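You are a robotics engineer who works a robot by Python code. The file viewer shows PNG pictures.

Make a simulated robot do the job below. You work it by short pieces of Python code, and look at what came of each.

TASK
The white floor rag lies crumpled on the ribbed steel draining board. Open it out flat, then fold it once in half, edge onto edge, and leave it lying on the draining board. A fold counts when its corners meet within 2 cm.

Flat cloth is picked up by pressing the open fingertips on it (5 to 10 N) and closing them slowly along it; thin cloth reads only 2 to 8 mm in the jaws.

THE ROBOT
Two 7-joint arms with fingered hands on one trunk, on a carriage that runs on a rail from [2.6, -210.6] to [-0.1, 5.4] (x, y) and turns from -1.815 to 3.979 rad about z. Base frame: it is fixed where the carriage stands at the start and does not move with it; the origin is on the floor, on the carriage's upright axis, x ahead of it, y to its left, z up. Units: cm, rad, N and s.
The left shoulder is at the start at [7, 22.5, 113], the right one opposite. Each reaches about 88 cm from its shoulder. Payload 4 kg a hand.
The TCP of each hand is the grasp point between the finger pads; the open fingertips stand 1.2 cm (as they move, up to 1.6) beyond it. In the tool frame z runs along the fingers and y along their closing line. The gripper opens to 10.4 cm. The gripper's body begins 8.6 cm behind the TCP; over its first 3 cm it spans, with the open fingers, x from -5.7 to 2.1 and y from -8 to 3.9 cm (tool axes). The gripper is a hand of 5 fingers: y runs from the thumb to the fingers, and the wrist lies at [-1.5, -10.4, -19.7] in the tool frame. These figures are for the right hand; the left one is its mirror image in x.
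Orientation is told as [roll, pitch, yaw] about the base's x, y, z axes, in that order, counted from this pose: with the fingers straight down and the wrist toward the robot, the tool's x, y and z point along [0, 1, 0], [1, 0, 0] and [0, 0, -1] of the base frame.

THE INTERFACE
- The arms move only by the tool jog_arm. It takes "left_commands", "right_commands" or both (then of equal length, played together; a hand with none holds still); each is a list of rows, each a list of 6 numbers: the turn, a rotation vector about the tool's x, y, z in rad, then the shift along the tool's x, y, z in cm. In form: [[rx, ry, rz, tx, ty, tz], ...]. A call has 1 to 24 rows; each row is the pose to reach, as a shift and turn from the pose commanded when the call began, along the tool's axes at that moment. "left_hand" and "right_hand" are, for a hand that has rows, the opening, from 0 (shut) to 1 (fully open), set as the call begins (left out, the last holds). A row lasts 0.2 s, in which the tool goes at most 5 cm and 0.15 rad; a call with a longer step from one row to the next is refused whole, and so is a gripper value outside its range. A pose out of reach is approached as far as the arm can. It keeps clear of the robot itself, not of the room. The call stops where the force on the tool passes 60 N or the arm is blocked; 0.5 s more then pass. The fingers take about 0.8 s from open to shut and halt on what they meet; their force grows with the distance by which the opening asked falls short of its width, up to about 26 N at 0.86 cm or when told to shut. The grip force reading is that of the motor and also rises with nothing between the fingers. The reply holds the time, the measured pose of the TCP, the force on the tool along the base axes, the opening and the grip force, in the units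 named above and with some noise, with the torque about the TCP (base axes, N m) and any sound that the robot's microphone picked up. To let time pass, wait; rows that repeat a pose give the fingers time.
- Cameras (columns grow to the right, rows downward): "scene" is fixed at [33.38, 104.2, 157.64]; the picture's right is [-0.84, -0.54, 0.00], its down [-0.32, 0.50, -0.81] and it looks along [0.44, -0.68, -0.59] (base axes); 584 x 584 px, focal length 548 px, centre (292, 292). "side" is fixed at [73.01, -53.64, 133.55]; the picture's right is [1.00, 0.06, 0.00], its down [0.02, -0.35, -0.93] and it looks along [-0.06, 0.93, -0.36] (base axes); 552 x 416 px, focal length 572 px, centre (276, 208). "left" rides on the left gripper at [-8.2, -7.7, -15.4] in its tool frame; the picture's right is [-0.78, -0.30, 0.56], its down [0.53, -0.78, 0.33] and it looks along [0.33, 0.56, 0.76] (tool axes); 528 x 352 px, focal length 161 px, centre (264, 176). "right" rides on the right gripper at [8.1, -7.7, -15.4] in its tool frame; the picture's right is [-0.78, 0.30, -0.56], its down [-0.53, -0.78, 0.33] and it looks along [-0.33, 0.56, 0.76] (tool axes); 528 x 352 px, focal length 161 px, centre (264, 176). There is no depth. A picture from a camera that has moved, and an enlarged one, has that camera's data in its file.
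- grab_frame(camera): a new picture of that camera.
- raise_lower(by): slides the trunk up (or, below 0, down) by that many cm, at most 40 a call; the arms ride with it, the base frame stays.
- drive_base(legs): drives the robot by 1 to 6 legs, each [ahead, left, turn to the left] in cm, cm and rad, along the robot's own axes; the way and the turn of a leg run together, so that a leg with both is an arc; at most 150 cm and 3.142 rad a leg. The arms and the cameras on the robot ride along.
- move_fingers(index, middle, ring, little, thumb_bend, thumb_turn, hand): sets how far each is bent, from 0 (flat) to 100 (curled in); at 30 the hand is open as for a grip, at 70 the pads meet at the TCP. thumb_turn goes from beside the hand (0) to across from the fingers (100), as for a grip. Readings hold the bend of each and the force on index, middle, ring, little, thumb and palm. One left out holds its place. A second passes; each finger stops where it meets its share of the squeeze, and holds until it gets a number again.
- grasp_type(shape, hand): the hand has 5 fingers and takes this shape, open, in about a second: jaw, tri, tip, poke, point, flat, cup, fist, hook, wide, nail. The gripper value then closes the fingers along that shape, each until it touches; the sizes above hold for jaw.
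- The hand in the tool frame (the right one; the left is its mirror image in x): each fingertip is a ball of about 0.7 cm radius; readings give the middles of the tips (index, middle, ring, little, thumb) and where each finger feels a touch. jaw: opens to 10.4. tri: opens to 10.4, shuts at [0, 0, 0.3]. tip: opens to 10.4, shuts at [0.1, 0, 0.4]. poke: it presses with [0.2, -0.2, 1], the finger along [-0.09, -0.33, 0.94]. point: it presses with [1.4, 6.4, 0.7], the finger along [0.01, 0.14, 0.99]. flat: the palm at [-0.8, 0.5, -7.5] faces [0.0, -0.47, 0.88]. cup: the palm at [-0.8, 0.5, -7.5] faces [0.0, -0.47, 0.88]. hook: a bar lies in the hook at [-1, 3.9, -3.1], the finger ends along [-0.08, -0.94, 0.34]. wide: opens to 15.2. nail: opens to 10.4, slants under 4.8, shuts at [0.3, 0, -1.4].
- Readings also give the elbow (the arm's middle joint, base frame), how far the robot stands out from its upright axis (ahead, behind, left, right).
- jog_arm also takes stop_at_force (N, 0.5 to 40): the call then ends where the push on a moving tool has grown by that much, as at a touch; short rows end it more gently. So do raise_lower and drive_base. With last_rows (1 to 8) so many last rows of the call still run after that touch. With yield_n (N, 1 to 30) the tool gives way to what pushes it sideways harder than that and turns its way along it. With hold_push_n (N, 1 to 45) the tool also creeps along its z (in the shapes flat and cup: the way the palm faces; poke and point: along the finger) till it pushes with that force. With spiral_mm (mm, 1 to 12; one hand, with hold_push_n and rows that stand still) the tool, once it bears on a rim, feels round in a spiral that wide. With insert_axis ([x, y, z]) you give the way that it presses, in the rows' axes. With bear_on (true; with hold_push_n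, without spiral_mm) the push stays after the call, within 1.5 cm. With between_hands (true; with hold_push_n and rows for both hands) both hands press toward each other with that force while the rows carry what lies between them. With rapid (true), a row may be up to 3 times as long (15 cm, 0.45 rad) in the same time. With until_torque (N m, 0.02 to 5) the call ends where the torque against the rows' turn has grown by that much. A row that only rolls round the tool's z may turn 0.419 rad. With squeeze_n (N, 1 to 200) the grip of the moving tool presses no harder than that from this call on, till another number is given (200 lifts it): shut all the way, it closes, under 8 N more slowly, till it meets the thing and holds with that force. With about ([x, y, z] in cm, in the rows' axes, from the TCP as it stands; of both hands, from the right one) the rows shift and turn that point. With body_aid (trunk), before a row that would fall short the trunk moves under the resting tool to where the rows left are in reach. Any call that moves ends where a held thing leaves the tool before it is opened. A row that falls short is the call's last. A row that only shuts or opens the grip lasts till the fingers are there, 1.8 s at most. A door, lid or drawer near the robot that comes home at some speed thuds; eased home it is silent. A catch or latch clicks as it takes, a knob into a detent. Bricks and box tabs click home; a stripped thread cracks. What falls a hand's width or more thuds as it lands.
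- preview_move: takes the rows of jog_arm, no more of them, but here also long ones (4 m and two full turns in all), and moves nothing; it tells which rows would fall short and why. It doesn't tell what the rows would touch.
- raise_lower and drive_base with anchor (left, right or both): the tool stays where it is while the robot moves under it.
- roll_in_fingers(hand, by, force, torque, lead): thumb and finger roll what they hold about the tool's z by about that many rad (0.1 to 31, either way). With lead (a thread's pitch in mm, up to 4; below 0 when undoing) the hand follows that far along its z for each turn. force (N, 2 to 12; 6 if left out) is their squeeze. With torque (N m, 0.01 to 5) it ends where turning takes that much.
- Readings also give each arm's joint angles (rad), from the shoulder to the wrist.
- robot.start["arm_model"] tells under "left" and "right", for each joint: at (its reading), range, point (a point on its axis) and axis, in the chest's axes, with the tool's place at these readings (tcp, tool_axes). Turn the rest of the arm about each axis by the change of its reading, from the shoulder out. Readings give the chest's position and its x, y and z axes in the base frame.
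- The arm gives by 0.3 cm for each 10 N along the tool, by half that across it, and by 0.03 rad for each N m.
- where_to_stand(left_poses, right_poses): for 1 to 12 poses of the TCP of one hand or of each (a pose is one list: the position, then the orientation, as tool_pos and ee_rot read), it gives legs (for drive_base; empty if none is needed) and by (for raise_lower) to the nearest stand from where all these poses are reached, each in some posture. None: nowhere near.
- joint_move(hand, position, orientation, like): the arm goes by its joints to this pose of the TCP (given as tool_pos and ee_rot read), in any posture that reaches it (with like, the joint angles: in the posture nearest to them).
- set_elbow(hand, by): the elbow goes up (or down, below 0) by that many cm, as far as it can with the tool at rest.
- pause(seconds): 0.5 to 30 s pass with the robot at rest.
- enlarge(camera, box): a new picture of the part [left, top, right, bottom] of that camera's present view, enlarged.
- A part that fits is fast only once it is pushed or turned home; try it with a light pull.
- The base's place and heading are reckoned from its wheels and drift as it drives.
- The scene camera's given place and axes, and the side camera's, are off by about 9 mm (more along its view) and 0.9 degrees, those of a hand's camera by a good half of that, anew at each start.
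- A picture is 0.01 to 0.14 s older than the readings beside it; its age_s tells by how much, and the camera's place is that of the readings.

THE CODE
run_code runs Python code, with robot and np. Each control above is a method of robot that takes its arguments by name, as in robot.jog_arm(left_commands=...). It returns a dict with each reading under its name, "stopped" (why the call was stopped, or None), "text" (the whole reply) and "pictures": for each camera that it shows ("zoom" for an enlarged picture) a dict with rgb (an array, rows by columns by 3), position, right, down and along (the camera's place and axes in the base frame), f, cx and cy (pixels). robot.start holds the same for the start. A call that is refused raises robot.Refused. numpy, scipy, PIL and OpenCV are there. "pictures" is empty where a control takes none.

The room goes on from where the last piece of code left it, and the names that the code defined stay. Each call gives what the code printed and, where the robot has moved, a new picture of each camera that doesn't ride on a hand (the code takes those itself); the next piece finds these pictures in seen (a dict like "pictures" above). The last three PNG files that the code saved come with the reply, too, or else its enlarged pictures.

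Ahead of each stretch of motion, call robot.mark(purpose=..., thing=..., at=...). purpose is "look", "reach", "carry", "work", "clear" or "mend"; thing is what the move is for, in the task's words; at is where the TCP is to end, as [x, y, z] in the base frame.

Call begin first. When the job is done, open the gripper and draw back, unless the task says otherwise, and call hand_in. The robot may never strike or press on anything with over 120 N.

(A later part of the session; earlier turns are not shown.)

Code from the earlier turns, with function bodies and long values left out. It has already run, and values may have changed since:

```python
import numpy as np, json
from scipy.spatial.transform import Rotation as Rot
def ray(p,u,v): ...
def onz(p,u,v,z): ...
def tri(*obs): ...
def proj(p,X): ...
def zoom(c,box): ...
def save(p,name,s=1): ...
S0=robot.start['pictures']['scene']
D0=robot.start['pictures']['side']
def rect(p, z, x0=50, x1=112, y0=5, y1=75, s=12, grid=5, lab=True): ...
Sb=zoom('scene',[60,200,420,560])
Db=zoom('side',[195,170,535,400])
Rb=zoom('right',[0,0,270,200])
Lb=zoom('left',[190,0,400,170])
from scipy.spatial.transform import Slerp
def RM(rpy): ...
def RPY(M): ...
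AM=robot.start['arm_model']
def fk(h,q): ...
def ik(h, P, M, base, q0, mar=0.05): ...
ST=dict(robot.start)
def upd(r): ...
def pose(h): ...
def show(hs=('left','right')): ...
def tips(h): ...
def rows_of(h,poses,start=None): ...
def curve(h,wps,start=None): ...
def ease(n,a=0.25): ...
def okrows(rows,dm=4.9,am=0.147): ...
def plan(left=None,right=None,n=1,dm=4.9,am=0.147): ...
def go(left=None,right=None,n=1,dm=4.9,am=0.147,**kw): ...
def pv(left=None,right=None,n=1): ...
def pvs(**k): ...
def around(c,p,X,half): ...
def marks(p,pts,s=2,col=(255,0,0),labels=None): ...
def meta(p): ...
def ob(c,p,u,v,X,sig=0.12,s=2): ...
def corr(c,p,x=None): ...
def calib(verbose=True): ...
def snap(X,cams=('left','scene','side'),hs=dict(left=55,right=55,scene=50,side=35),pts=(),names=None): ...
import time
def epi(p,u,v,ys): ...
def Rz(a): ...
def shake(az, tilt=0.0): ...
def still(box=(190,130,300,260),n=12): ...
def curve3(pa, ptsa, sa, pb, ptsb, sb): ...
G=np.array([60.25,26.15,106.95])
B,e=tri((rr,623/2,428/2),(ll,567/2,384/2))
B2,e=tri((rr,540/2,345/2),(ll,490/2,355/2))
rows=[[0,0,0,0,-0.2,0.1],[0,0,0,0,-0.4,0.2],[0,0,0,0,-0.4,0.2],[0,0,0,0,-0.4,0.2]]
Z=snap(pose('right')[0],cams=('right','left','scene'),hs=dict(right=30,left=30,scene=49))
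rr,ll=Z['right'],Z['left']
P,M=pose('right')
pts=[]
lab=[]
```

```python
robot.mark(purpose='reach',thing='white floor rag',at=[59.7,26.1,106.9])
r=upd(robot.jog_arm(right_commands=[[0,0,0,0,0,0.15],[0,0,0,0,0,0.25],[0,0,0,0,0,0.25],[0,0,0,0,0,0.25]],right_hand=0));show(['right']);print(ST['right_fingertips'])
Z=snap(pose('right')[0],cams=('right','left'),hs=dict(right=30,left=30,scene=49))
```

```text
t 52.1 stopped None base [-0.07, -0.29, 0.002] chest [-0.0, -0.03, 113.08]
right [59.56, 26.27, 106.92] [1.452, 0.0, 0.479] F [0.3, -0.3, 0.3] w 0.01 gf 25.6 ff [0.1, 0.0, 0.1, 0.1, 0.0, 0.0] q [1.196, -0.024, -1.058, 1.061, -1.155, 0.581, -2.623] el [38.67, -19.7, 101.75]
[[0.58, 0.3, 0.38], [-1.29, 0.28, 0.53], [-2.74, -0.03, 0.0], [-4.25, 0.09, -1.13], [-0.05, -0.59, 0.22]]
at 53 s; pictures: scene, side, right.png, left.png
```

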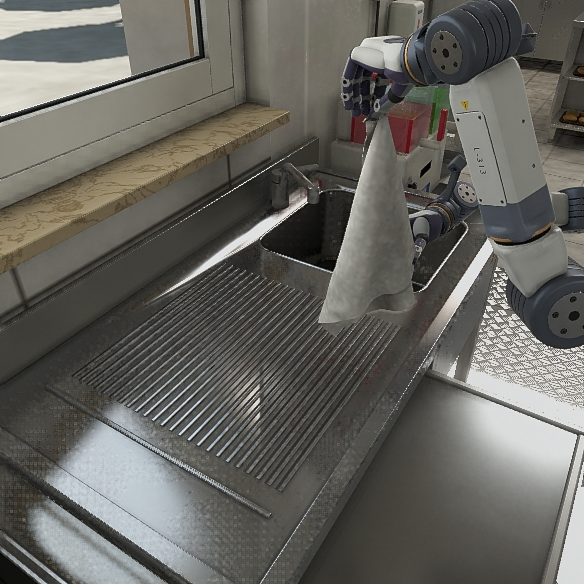

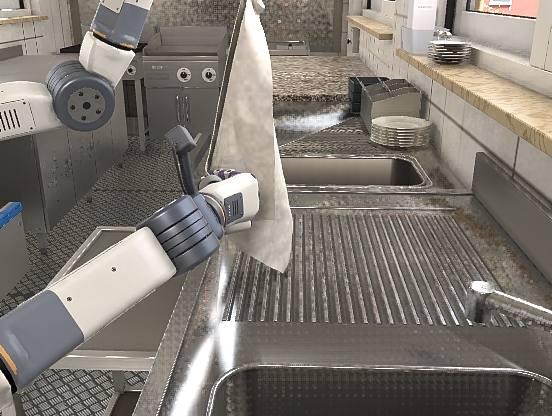

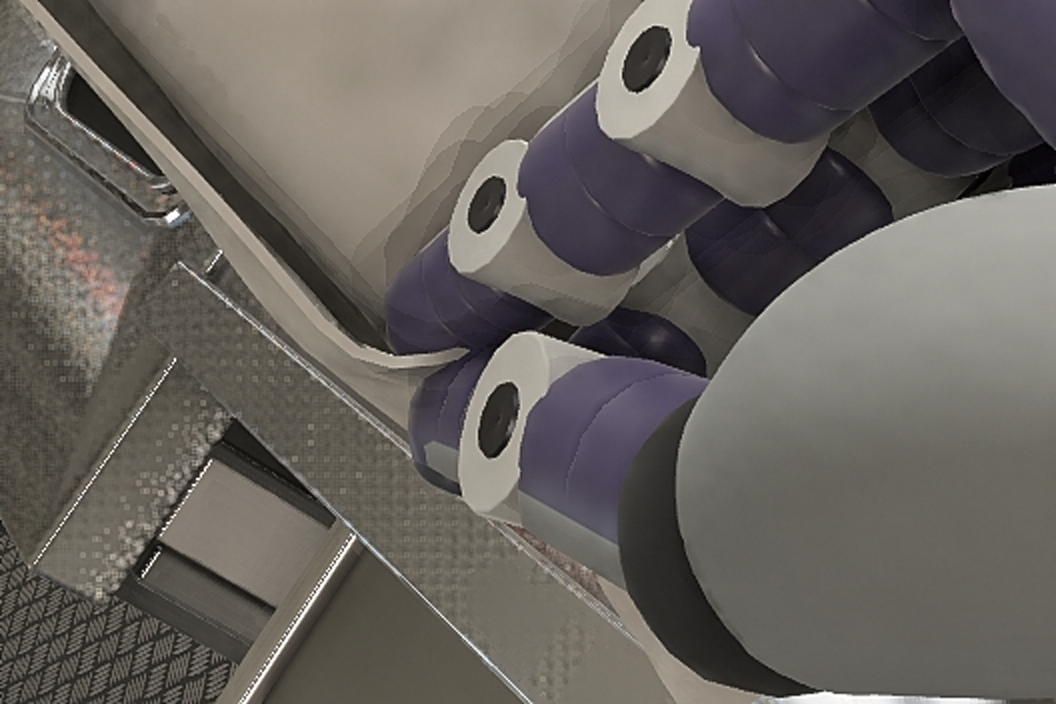

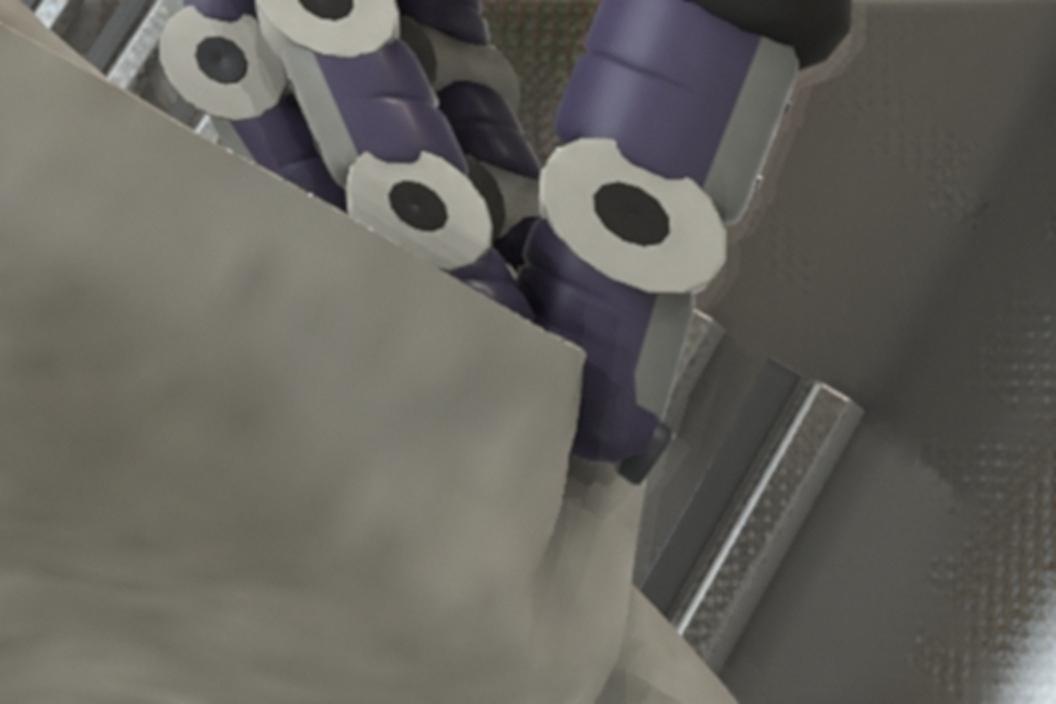

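```python
def pair_rows(fl,fr,n=1,dm=4.9,am=0.147,a=0.25):
    while n<=24:
        us=ease(n,a);out=dict(left_commands=rows_of('left',[fl(u) for u in us]),right_commands=rows_of('right',[fr(u) for u in us]))
        if all(okrows(r,dm,am) for r in out.values()): return out
        n+=1
    raise ValueError('too long')
PL,ML=pose('left');PR,MR=pose('right');print(np.linalg.norm(PL-PR))
PL1=np.array([60,34.6,123.5]);PR1=np.array([56.05,8.6,123.5]);ML1=RM([0,-0.6,0.1]);MR1=RM([0,-0.6,0.05])
sL=Slerp([0,1],Rot.from_matrix([ML,ML1]));sR=Slerp([0,1],Rot.from_matrix([MR,MR1]))
s0=PR-PL;s1=PR1-PL1
def fl(u): return PL+(PL1-PL)*u,sL(min(u,1)).as_matrix()
def fr(u):
    d=s0*(1-u)+s1*u;ln=np.linalg.norm(s0)*(1-u)+np.linalg.norm(s1)*u-1.5*np.sin(np.pi*u)
    return fl(u)[0]+d/np.linalg.norm(d)*ln,sR(min(u,1)).as_matrix()
p=pair_rows(fl,fr,n=18);print(len(p['left_commands']),robot.preview_move(**p)['text'])
for u in np.linspace(0,1,6): print(fl(u)[0],fr(u)[0],np.linalg.norm(fl(u)[0]-fr(u)[0]))
```

```text
26.940562354932393
18 every row is in reach
left fingertips at the last pose, as now bent (base frame): [[60.5, 34.0, 123.4], [60.2, 35.5, 123.4], [59.8, 37.3, 123.5], [59.0, 38.8, 124.6], [59.7, 34.6, 123.0]]
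right fingertips at the last pose, as now bent (base frame): [[56.4, 9.4, 123.3], [56.8, 8.0, 123.2], [56.2, 5.9, 123.5], [55.7, 4.5, 124.5], [55.9, 8.7, 123.0]]
[ 65.93  32.14 132.43] [ 59.56  26.27 106.92] 26.940562354932393
[ 64.74  32.63 130.64] [ 58.23  21.68 108.06] 25.930439295365
[ 63.56  33.12 128.86] [ 57.18  16.68 110.78] 25.25708721823228
[ 62.37  33.62 127.07] [ 56.55  12.37 114.99] 25.1286420371036
[ 61.19  34.11 125.29] [ 56.26   9.69 119.62] 25.545103751978935
[ 60.   34.6 123.5] [ 56.05   8.6  123.5 ] 26.298336449288957
at 57 s; pictures: scene, side
```

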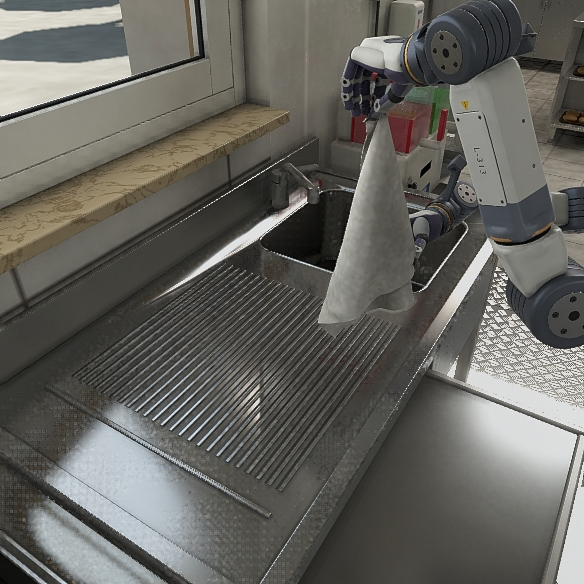

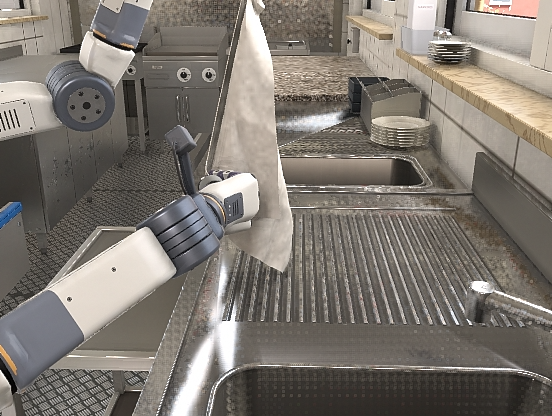

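```python
robot.mark(purpose='work',thing='white floor rag',at=list(PR1))
r=upd(robot.jog_arm(**p));show()
Z=snap([58,22,108],cams=('scene','left','right'),hs=dict(scene=150,left=150,right=150))
```

```text
t 61.4 stopped None base [-0.07, -0.29, 0.002] chest [0.06, -0.05, 112.89]
left [59.96, 34.54, 123.57] [0.004, -0.594, 0.091] F [0.5, 0.5, -1.1] w 0.0 gf 26.2 ff [0.0, 0.0, 0.0, 0.1, 0.1, 0.1] q [1.187, 0.749, -0.218, 1.925, 0.63, -1.672, 0.415] el [31.34, 45.16, 105.36]
right [56.15, 8.7, 123.38] [-0.001, -0.602, 0.047] F [-0.3, 0.5, -0.3] w 0.01 gf 25.9 ff [0.0, 0.0, 0.1, 0.0, 0.0, 0.1] q [2.292, 0.148, -1.681, 1.723, -2.121, 1.435, -1.527] el [32.79, -25.99, 135.31]
at 64 s; pictures: scene, side, scene.png, left.png, right.png
```

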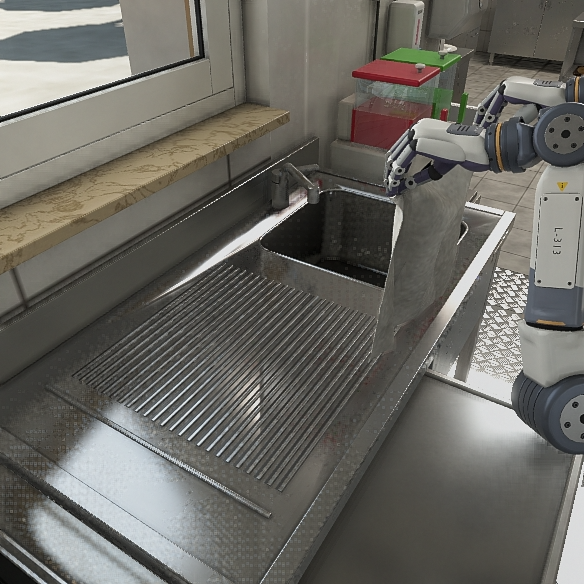

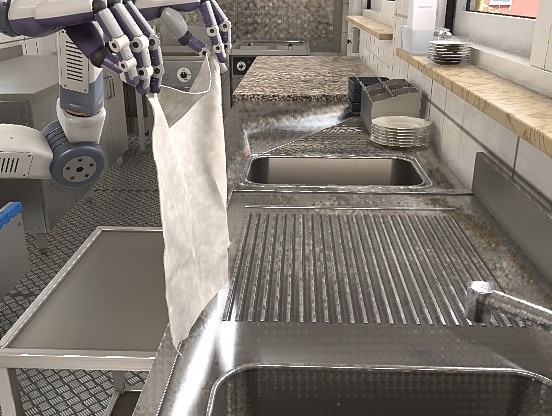

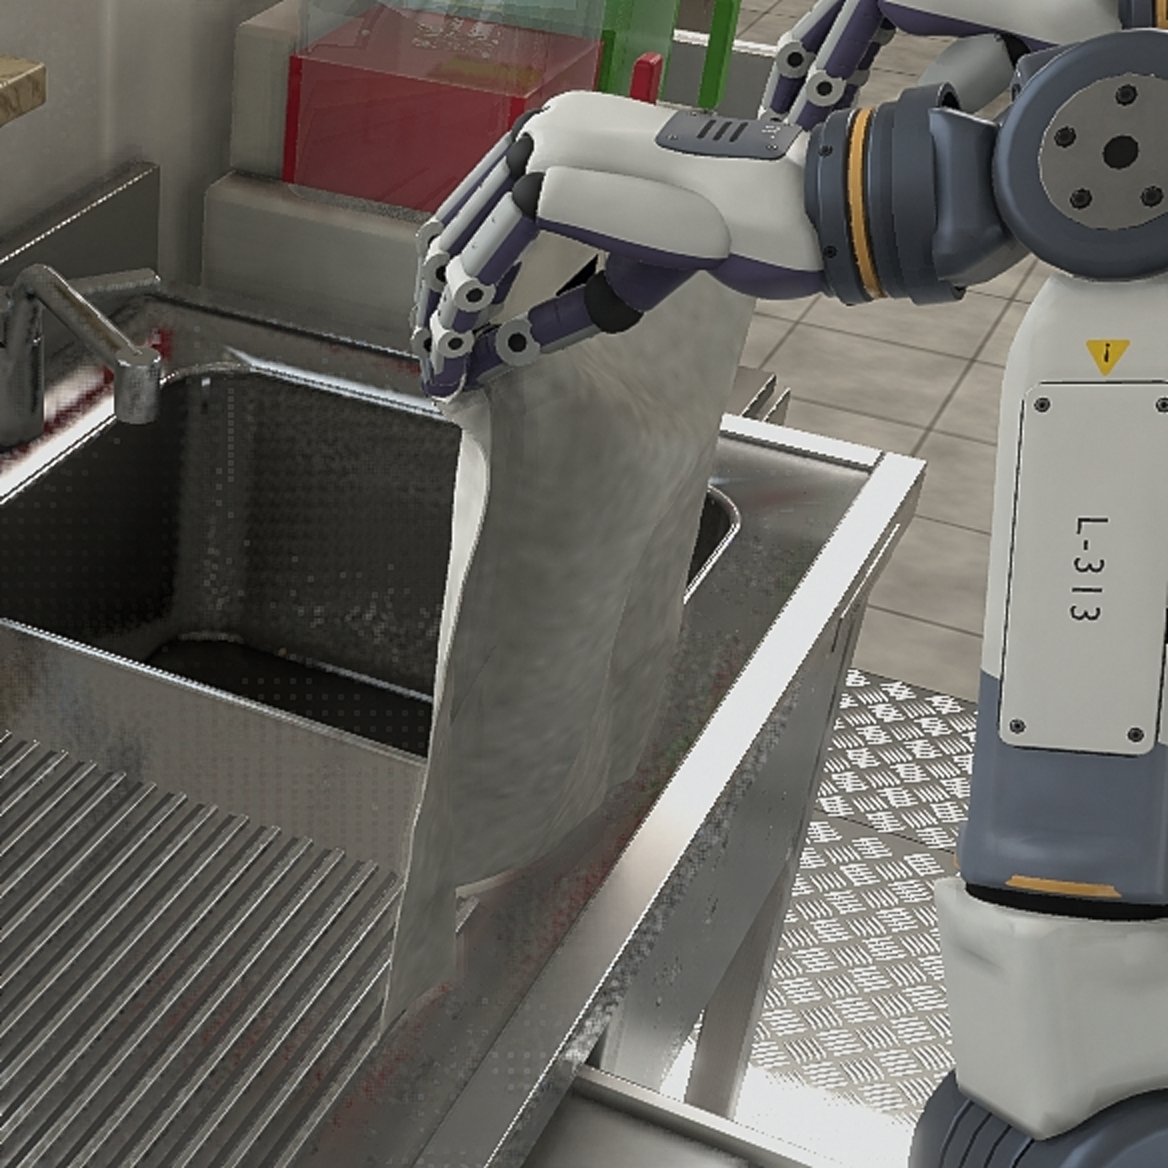

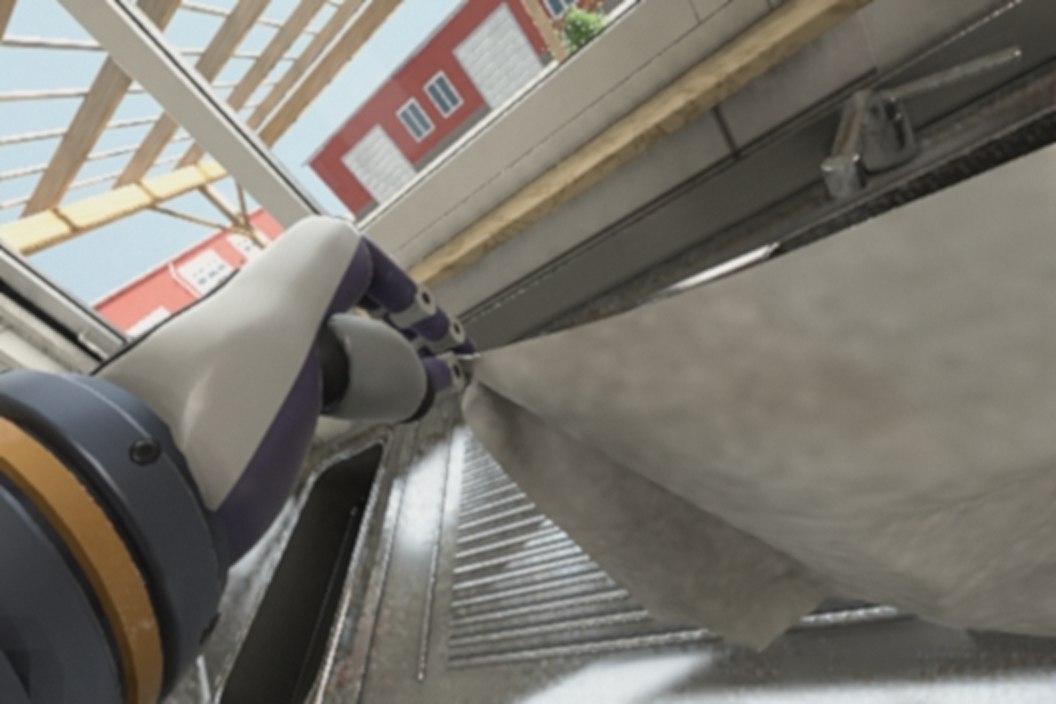

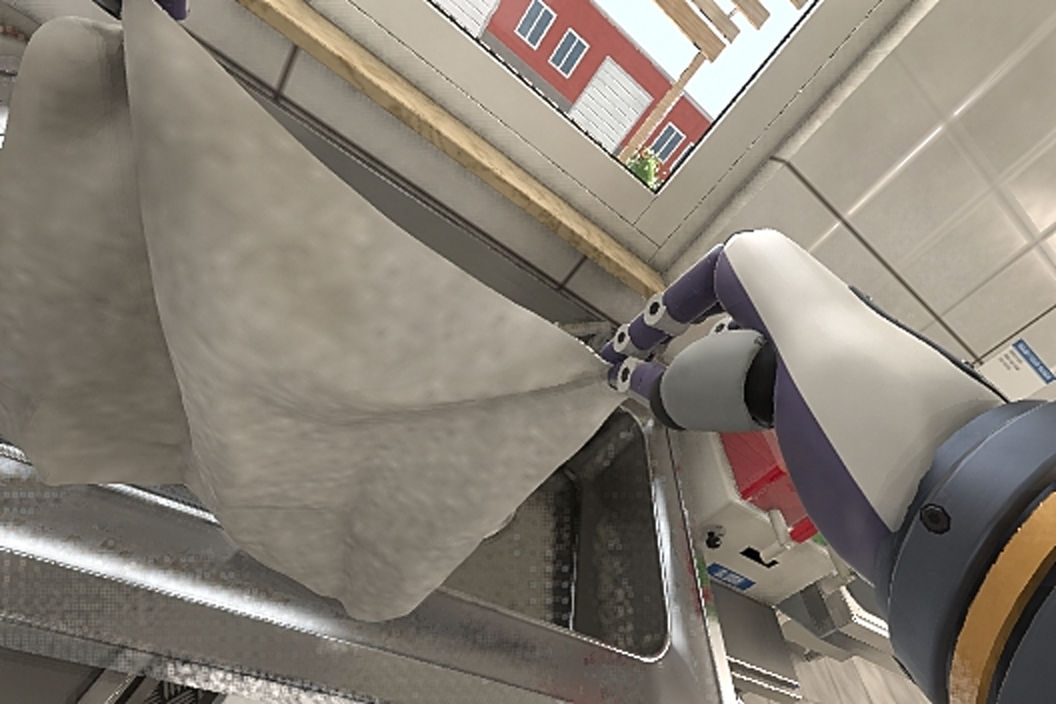

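```python
time.sleep(2)
Z=snap([58,22,107],cams=('scene','side'),hs=dict(scene=130,side=165))
zl=corr('left',around('left',corr('left',robot.grab_frame(camera='left')['pictures']['left']),pose('left')[0]+[0,0,-2],40))
zs=corr('scene',around('scene',corr('scene',S0),pose('left')[0]+[0,0,-3],40))
zd=corr('side',around('side',corr('side',D0),pose('left')[0]+[0,0,-3],40))
im=np.zeros((584,584+552,3),np.uint8);im[:,:584]=zs['rgb'];im[:416,584:]=zd['rgb']
save(marks(Z['scene'],[]),'scene.png');save(marks(Z['side'],[]),'side.png');save(im,'a.png',1.4)
```

```text
at 67 s; pictures: scene.png, side.png, a.png
```

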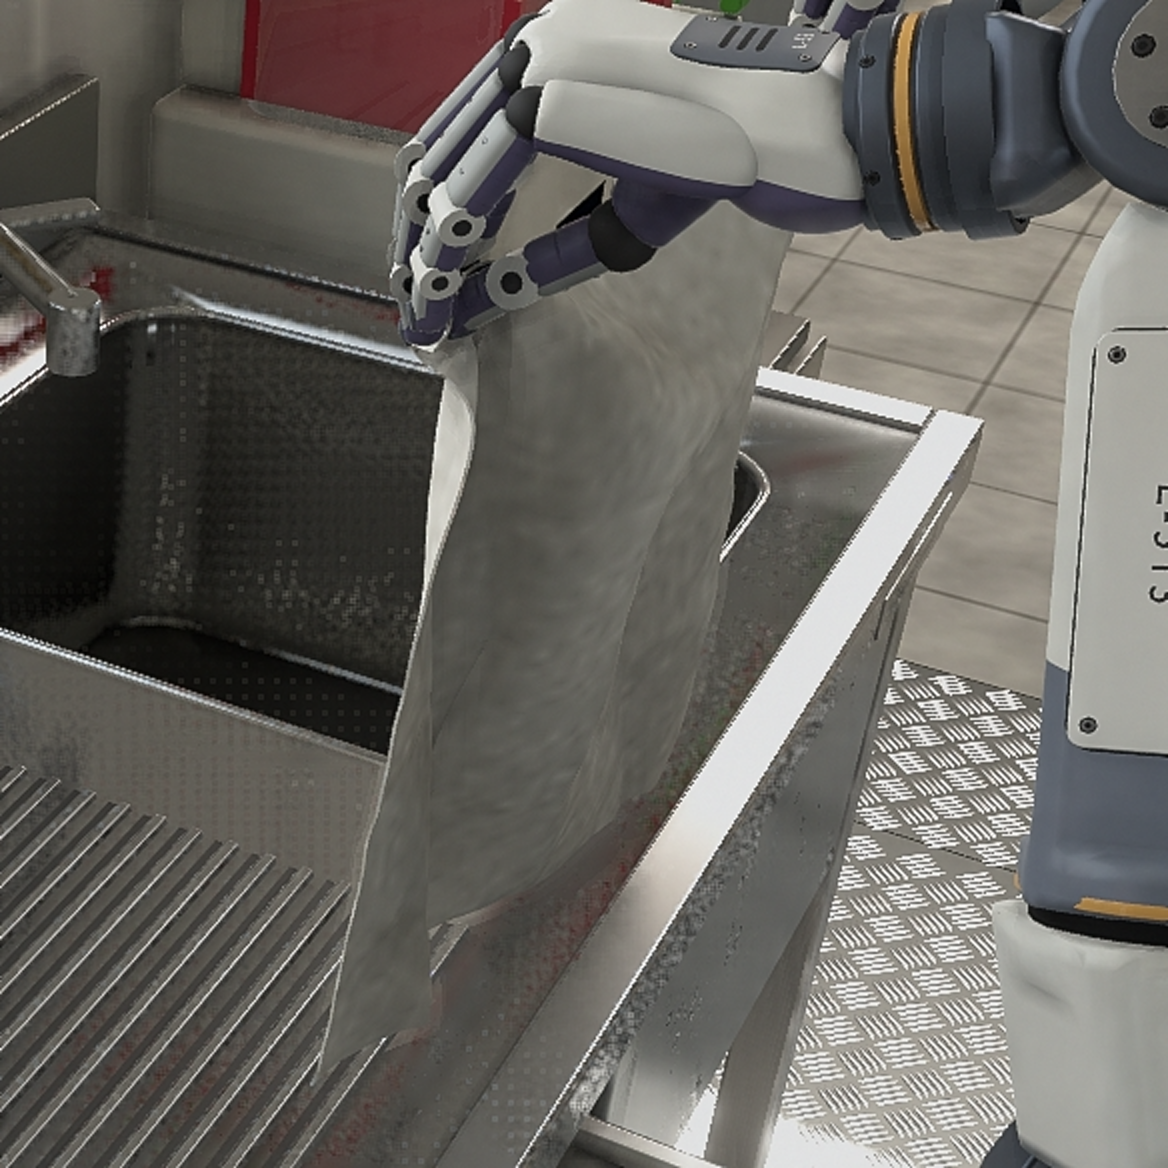

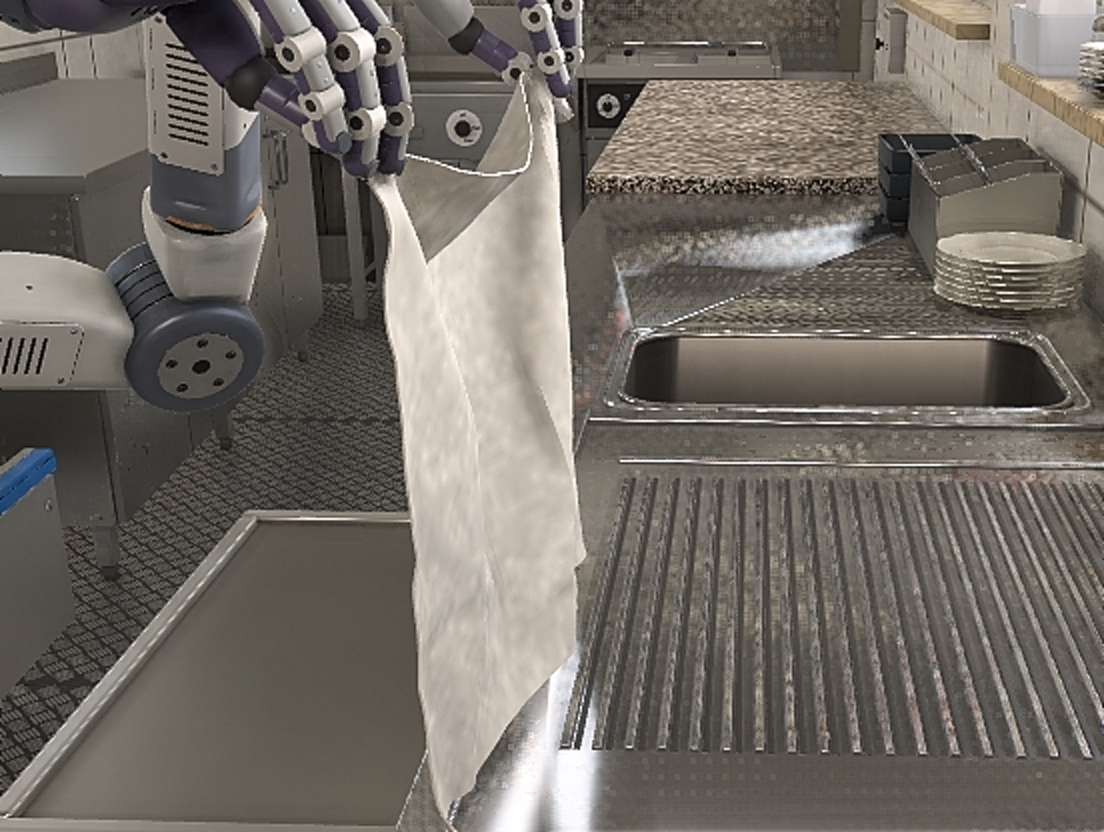

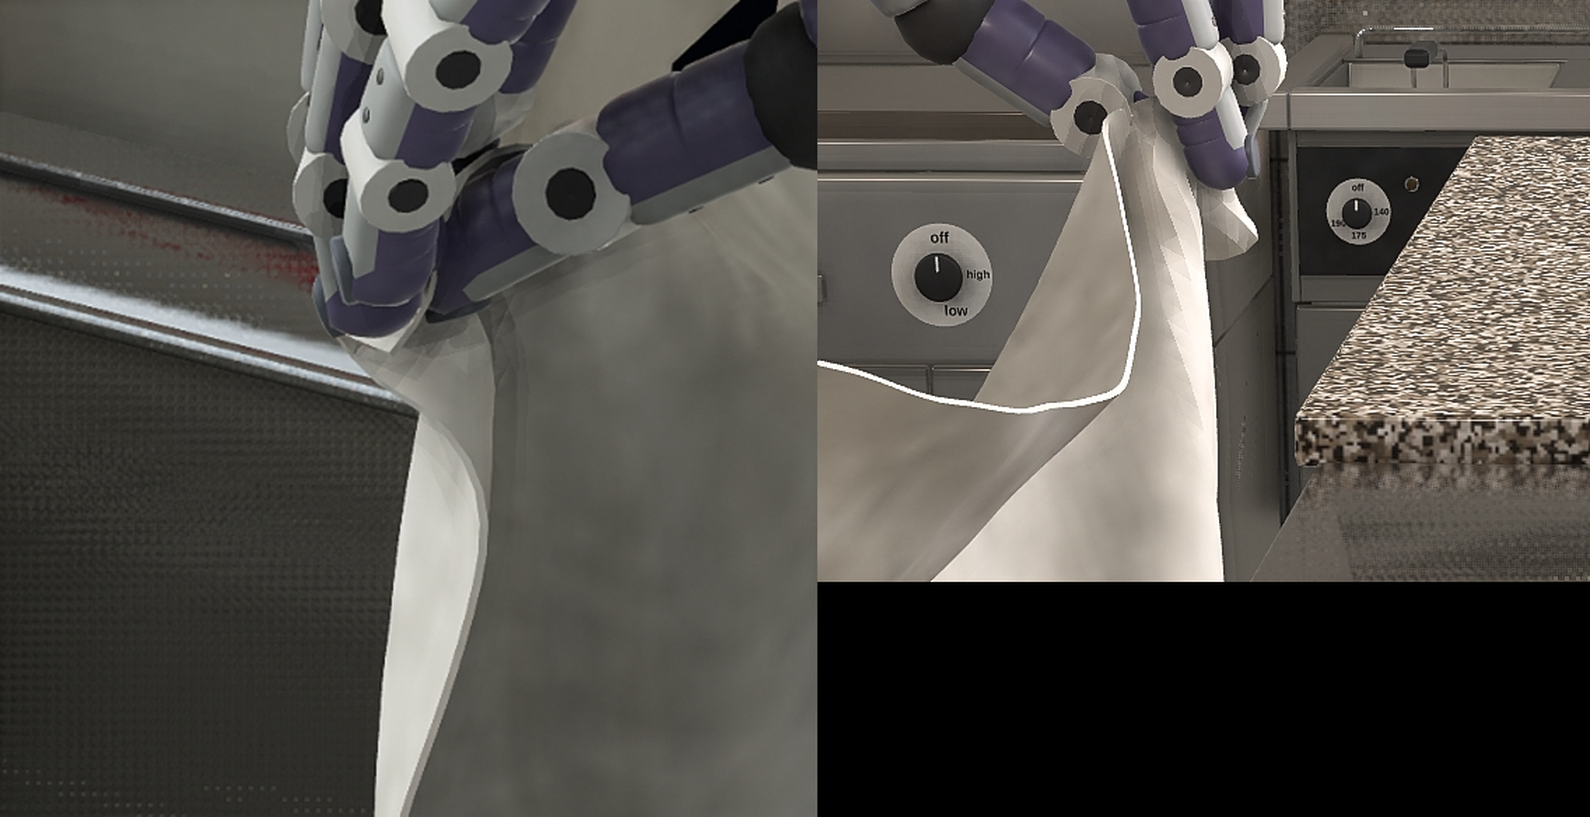

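```python
sd,sc=Z['side'],Z['scene']
print('C',tri((sd,585/2,560/2),(sc,317/2,1083/2)))
Rf=corr('right',zoom('right',[0,0,330,240]));Lf=corr('left',zoom('left',[200,40,528,300]))
hem=[(408,156),(440,166),(470,173),(500,174),(522,170),(530,160),(532,130),(528,100),(524,80)]
pts=[];lab=[]
for i,(u,v) in enumerate(hem):
    ys=np.arange(8,36,3);pts+=epi(sd,u/2,v/2,ys);lab+=['%d:%d'%(i,y) for y in ys]
save(marks(Rf,pts,s=2.6,labels=lab),'a.png')
Sb2=corr('scene',Sb);Db2=corr('side',Db);Rb2=corr('right',Rb);Lb2=corr('left',Lb)
save(np.vstack([rect(p,86.8,50,64,10,66,s=22,grid=2) for p in (Sb2,Db2,Rb2,Lb2)]),'b.png')
```

```text
C (array([60.71, 37.06, 91.52]), [0.01, 0.01])
at 67 s; pictures: a.png, b.png
```

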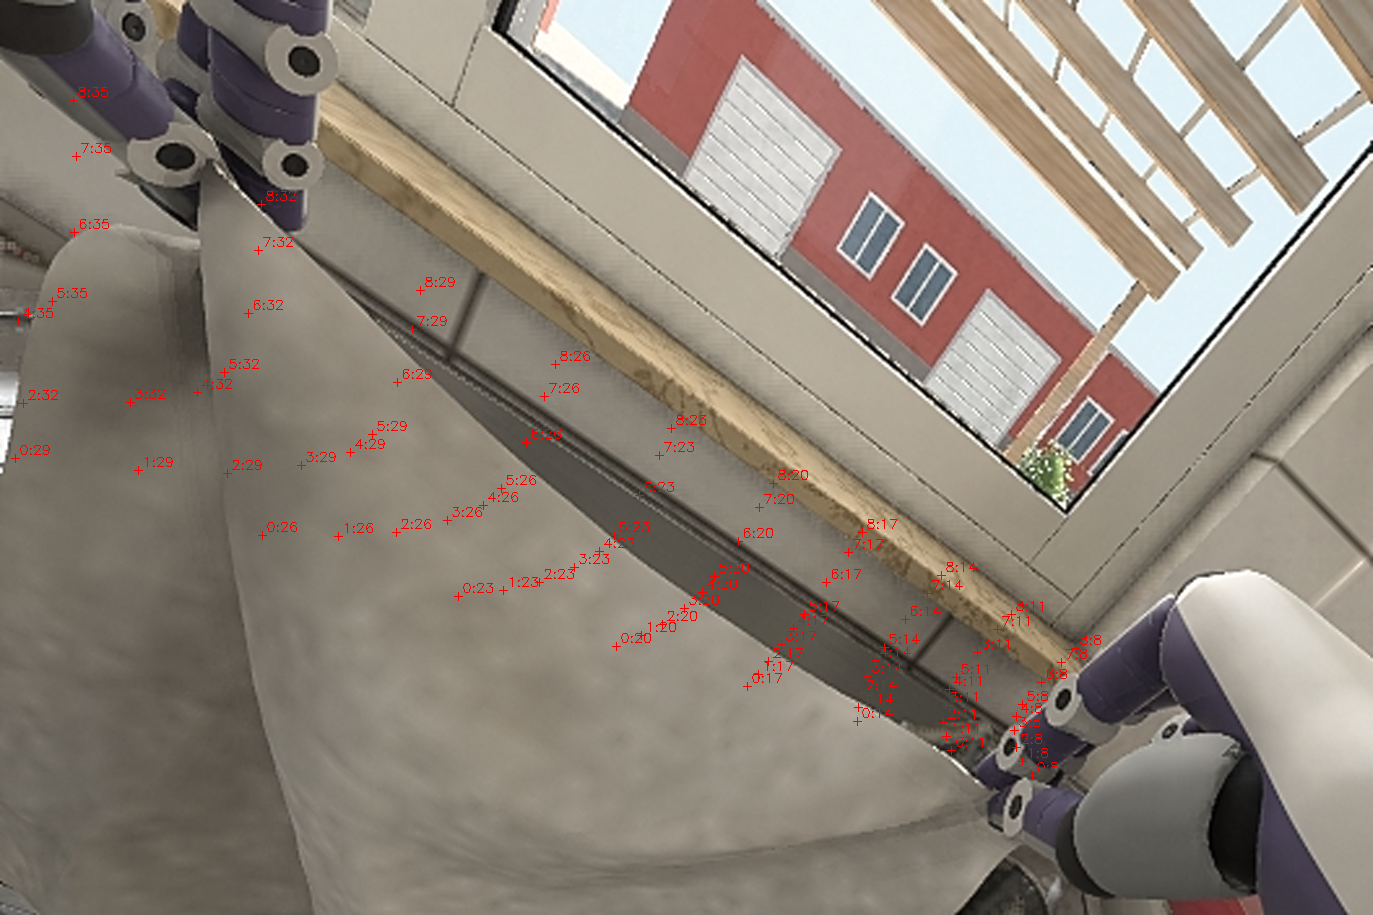

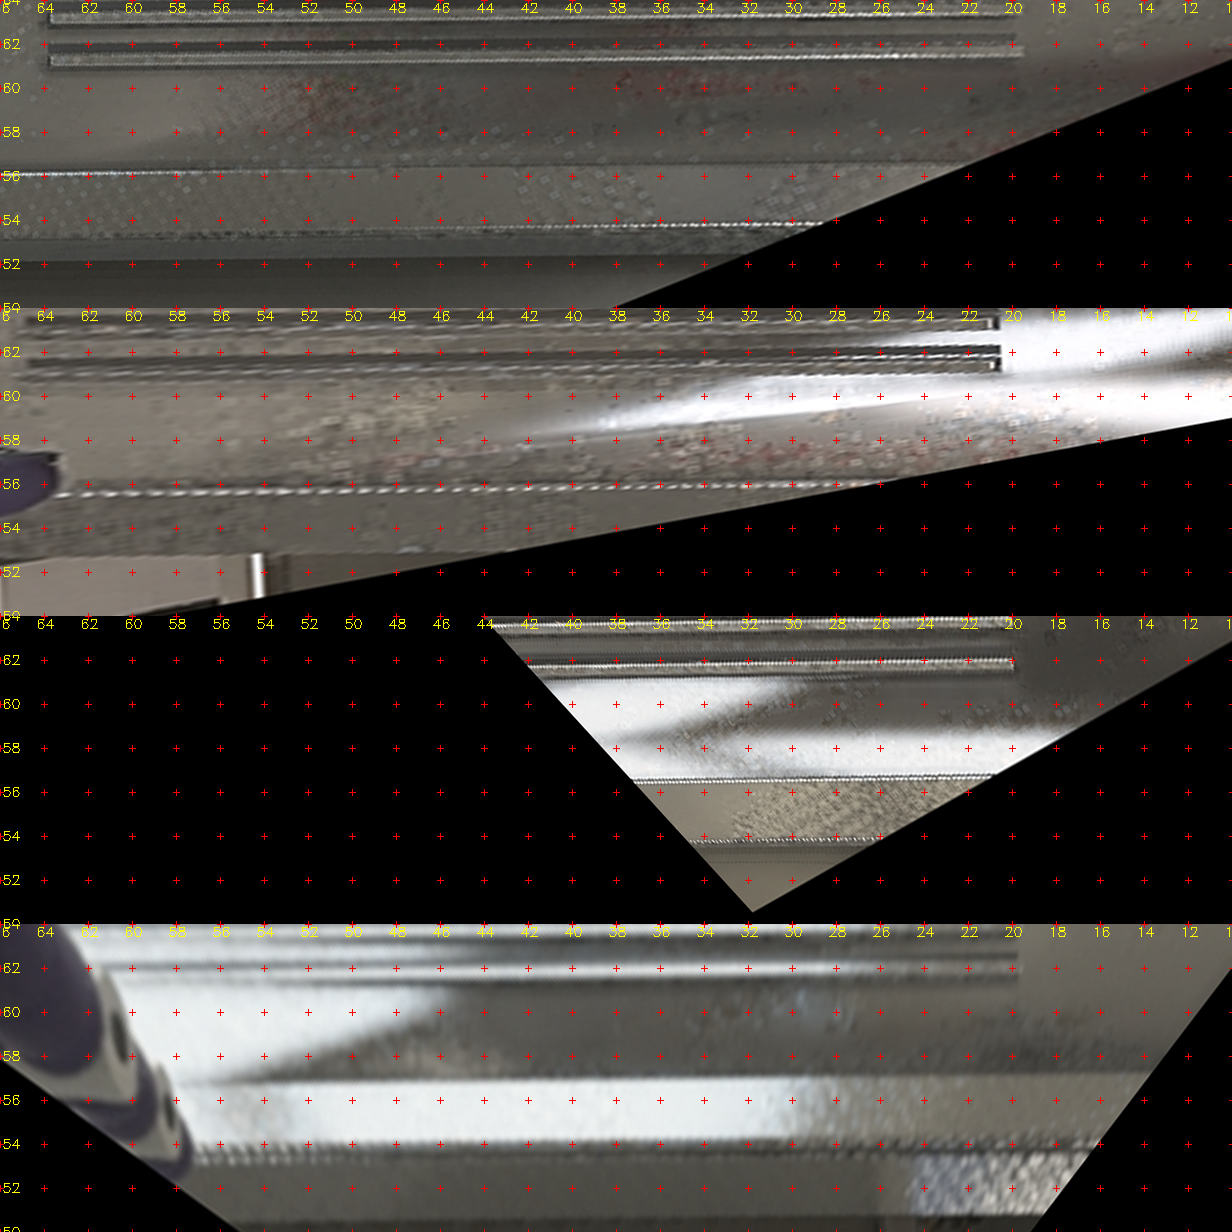

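```python
PL,ML=pose('left');PR,MR=pose('right')
yy=[12,15,18,20.3,22.4,23.5,26.3,29.5,32.7]
H=np.array([epi(sd,u/2,v/2,[y])[0] for (u,v),y in zip(hem,yy)]);print(H)
print('hem path',np.linalg.norm(np.diff(H,axis=0),axis=1).sum(),'chord',np.linalg.norm(H[-1]-H[0]))
full=np.vstack([PR,H,PL+ML@[-1.5,0,-1.2]]);print(np.linalg.norm(np.diff(full,axis=0),axis=1).sum(),np.linalg.norm(full[-1]-full[0]))
print('trolley',tri((corr('scene',S0),425,371),(corr('side',D0),158,350)), tri((corr('right',Rb),*proj(Rb,[0,0,0])),(corr('side',D0),158,350))[1])
def wrist(h,P,M): return np.array(P)+M@np.array([1.5 if h=='left' else -1.5,-10.4,-19.7])
def sho(h,th,z): return np.array([-0.1,5.4,z])+Rz(th)@[7,22.5 if h=='left' else -22.5,0]
for yc in (33,34.5,36):
  for pit in (-0.65,-0.8):
    best=None
    for th in np.arange(0,0.3,0.01):
        for X in np.arange(90,83,-0.1):
            d=[np.linalg.norm(wrist(h,[X,yc+s*13.6,88.8],RM([0,pit,yw]))-sho(h,th,101)) for h,s,yw in (('left',1,0.2),('right',-1,0.3))]
            if max(d)<65.5:
                if best is None or X>best[0]: best=(round(X,1),round(th,2))
                break
    print(yc,pit,best)
for h in('left','right'):
    p=np.array(AM[h]['point']);print(np.linalg.norm(p[3]-p[1]),np.linalg.norm(p[5]-p[3]))
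```

```text
[[ 56.63  12.   122.71]
 [ 57.37  15.   121.8 ]
 [ 58.15  18.   120.99]
 [ 59.2   20.3  120.58]
 [ 59.97  22.4  120.45]
 [ 60.23  23.5  120.79]
 [ 59.93  26.3  121.97]
 [ 59.25  29.5  123.18]
 [ 58.53  32.7  123.94]]
hem path 22.31887481598683 chord 20.823048581102658
26.849705169423565 24.529792987939526
trolley (array([52.59, 22.04, 80.6 ]), [1.85, 1.85]) [8.57, 8.57]
33 -0.65 (np.float64(87.6), np.float64(0.13))
33 -0.8 (np.float64(88.6), np.float64(0.13))
34.5 -0.65 (np.float64(87.0), np.float64(0.14))
34.5 -0.8 (np.float64(88.0), np.float64(0.14))
36 -0.65 (np.float64(86.5), np.float64(0.14))
36 -0.8 (np.float64(87.5), np.float64(0.14))
34.059914856029806 32.07046304623617
34.05819284694947 32.06347766540617
at 67 s; pictures: none, as the robot has not moved
```

```python
L0=dict(meta(Lb));L0.update(f=161,cx=264,cy=176)
print('trolley corner',tri((corr('left',L0),543/2,590/2),(corr('side',D0),99,228)))
TH=0.14;YC=34.5;HW=13.85
def lay_wps(h):
    s=1 if h=='left' else -1;y=YC+s*HW;yw=0.18 if h=='left' else 0.2
    return [([x,y,z],[0,p,yw]) for x,z,p in ((50.5,111,-0.75),(63,107.5,-0.75),(74,100.5,-0.72),(82,93.3,-0.72),(87.3,89.3,-0.74))]
for h in('left','right'):
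    q=np.array(ST[h+'_joint angles'])
    w=lay_wps(h)
    for i in range(len(w)-1):
      for u in (0,0.33,0.66) if i<len(w)-2 else (0,0.33,0.66,1):
        P=np.array(w[i][0])*(1-u)+np.array(w[i+1][0])*u;o=np.array(w[i][1])*(1-u)+np.array(w[i+1][1])*u
        q,e,er,el=ik(h,P,RM(o),(-0.1,5.4,101,TH),q)
        if u in(0,1): print(h,P,q,e,er,el)
```

```text
trolley corner (array([24.13, 71.64, 79.63]), [0.09, 0.09])
left [ 50.5   48.35 111.  ] [ 0.96  0.8   0.    2.13  0.68 -1.56  0.4 ] 0.0 0.0 [20.53 55.76 89.1 ]
left [ 63.    48.35 107.5 ] [ 1.02  0.65 -0.21  1.8   0.48 -1.28  0.33] 0.0 0.0 [24.96 52.04 88.31]
left [ 74.    48.35 100.5 ] [ 1.06  0.49 -0.31  1.4   0.37 -0.99  0.26] 0.0 0.0 [28.7  47.67 87.83]
left [82.   48.35 93.3 ] [ 1.14  0.38 -0.43  0.98  0.34 -0.66  0.25] 0.0 0.0 [31.46 44.57 89.36]
left [87.3  48.35 89.3 ] [ 1.31  0.24 -0.5   0.46  0.45 -0.33  0.11] 0.0 0.0 [34.91 40.37 94.07]
right [ 50.5   20.65 111.  ] [ 2.33  0.17 -1.7   1.94 -2.25  1.54 -1.35] 0.0 0.0 [ 35.   -16.17 124.1 ]
right [ 63.    20.65 107.5 ] [ 2.17  0.19 -1.84  1.68 -2.44  1.27 -1.44] 0.0 0.0 [ 38.58 -16.48 119.47]
right [ 74.    20.65 100.5 ] [ 1.95  0.14 -1.91  1.34 -2.56  1.02 -1.49] 0.0 0.0 [ 41.77 -14.31 113.08]
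right [82.   20.65 93.3 ] [ 1.76  0.03 -1.96  0.96 -2.66  0.78 -1.5 ] 0.0 0.0 [ 43.09 -10.39 106.72]
right [87.3  20.65 89.3 ] [ 1.6  -0.14 -1.96  0.49 -2.68  0.53 -1.58] 0.0 0.0 [ 42.19  -4.85 101.13]
at 67 s; pictures: none, as the robot has not moved
```

```python
def pre(P): return Rz(-TH)@(np.array(P)-[-0.1,5.4,0])
wl=[(pre([50.6,YC+HW,123.5]),[0,-0.7,0.1])];wr=[(pre([50.6,YC-HW,123.5]),[0,-0.7,0.06])]
print(wl,wr,pvs(left=wl,right=wr,n=8))
robot.mark(purpose='work',thing='white floor rag',at=list(wr[0][0]))
r=go(left=wl,right=wr,n=8);show()
Z=snap([54,22,107],cams=('scene','side','right'),hs=dict(scene=130,side=175,right=150))
```

```text
[(array([ 56.2 ,  35.45, 123.5 ]), [0, -0.7, 0.1])] [(array([ 52.33,   8.03, 123.5 ]), [0, -0.7, 0.06])] (8, 'every row is in reach')
t 69.4 stopped None base [-0.07, -0.29, 0.002] chest [-0.02, 0.03, 113.04]
left [56.21, 35.46, 123.53] [-0.009, -0.705, 0.108] F [0.8, -0.5, -0.2] w 0.0 gf 26.5 ff [0.0, 0.0, 0.0, 0.0, 0.0, 0.0] q [1.045, 0.834, -0.098, 2.103, 0.651, -1.623, 0.473] el [27.88, 47.39, 103.21]
right [52.37, 8.0, 123.6] [-0.005, -0.696, 0.063] F [0.3, -0.3, -0.2] w 0.01 gf 25.7 ff [0.0, 0.0, 0.0, 0.0, 0.0, 0.0] q [2.349, 0.175, -1.686, 1.899, -2.175, 1.504, -1.398] el [31.35, -26.6, 136.61]
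at 72 s; pictures: scene, side, scene.png, side.png, right.png
```

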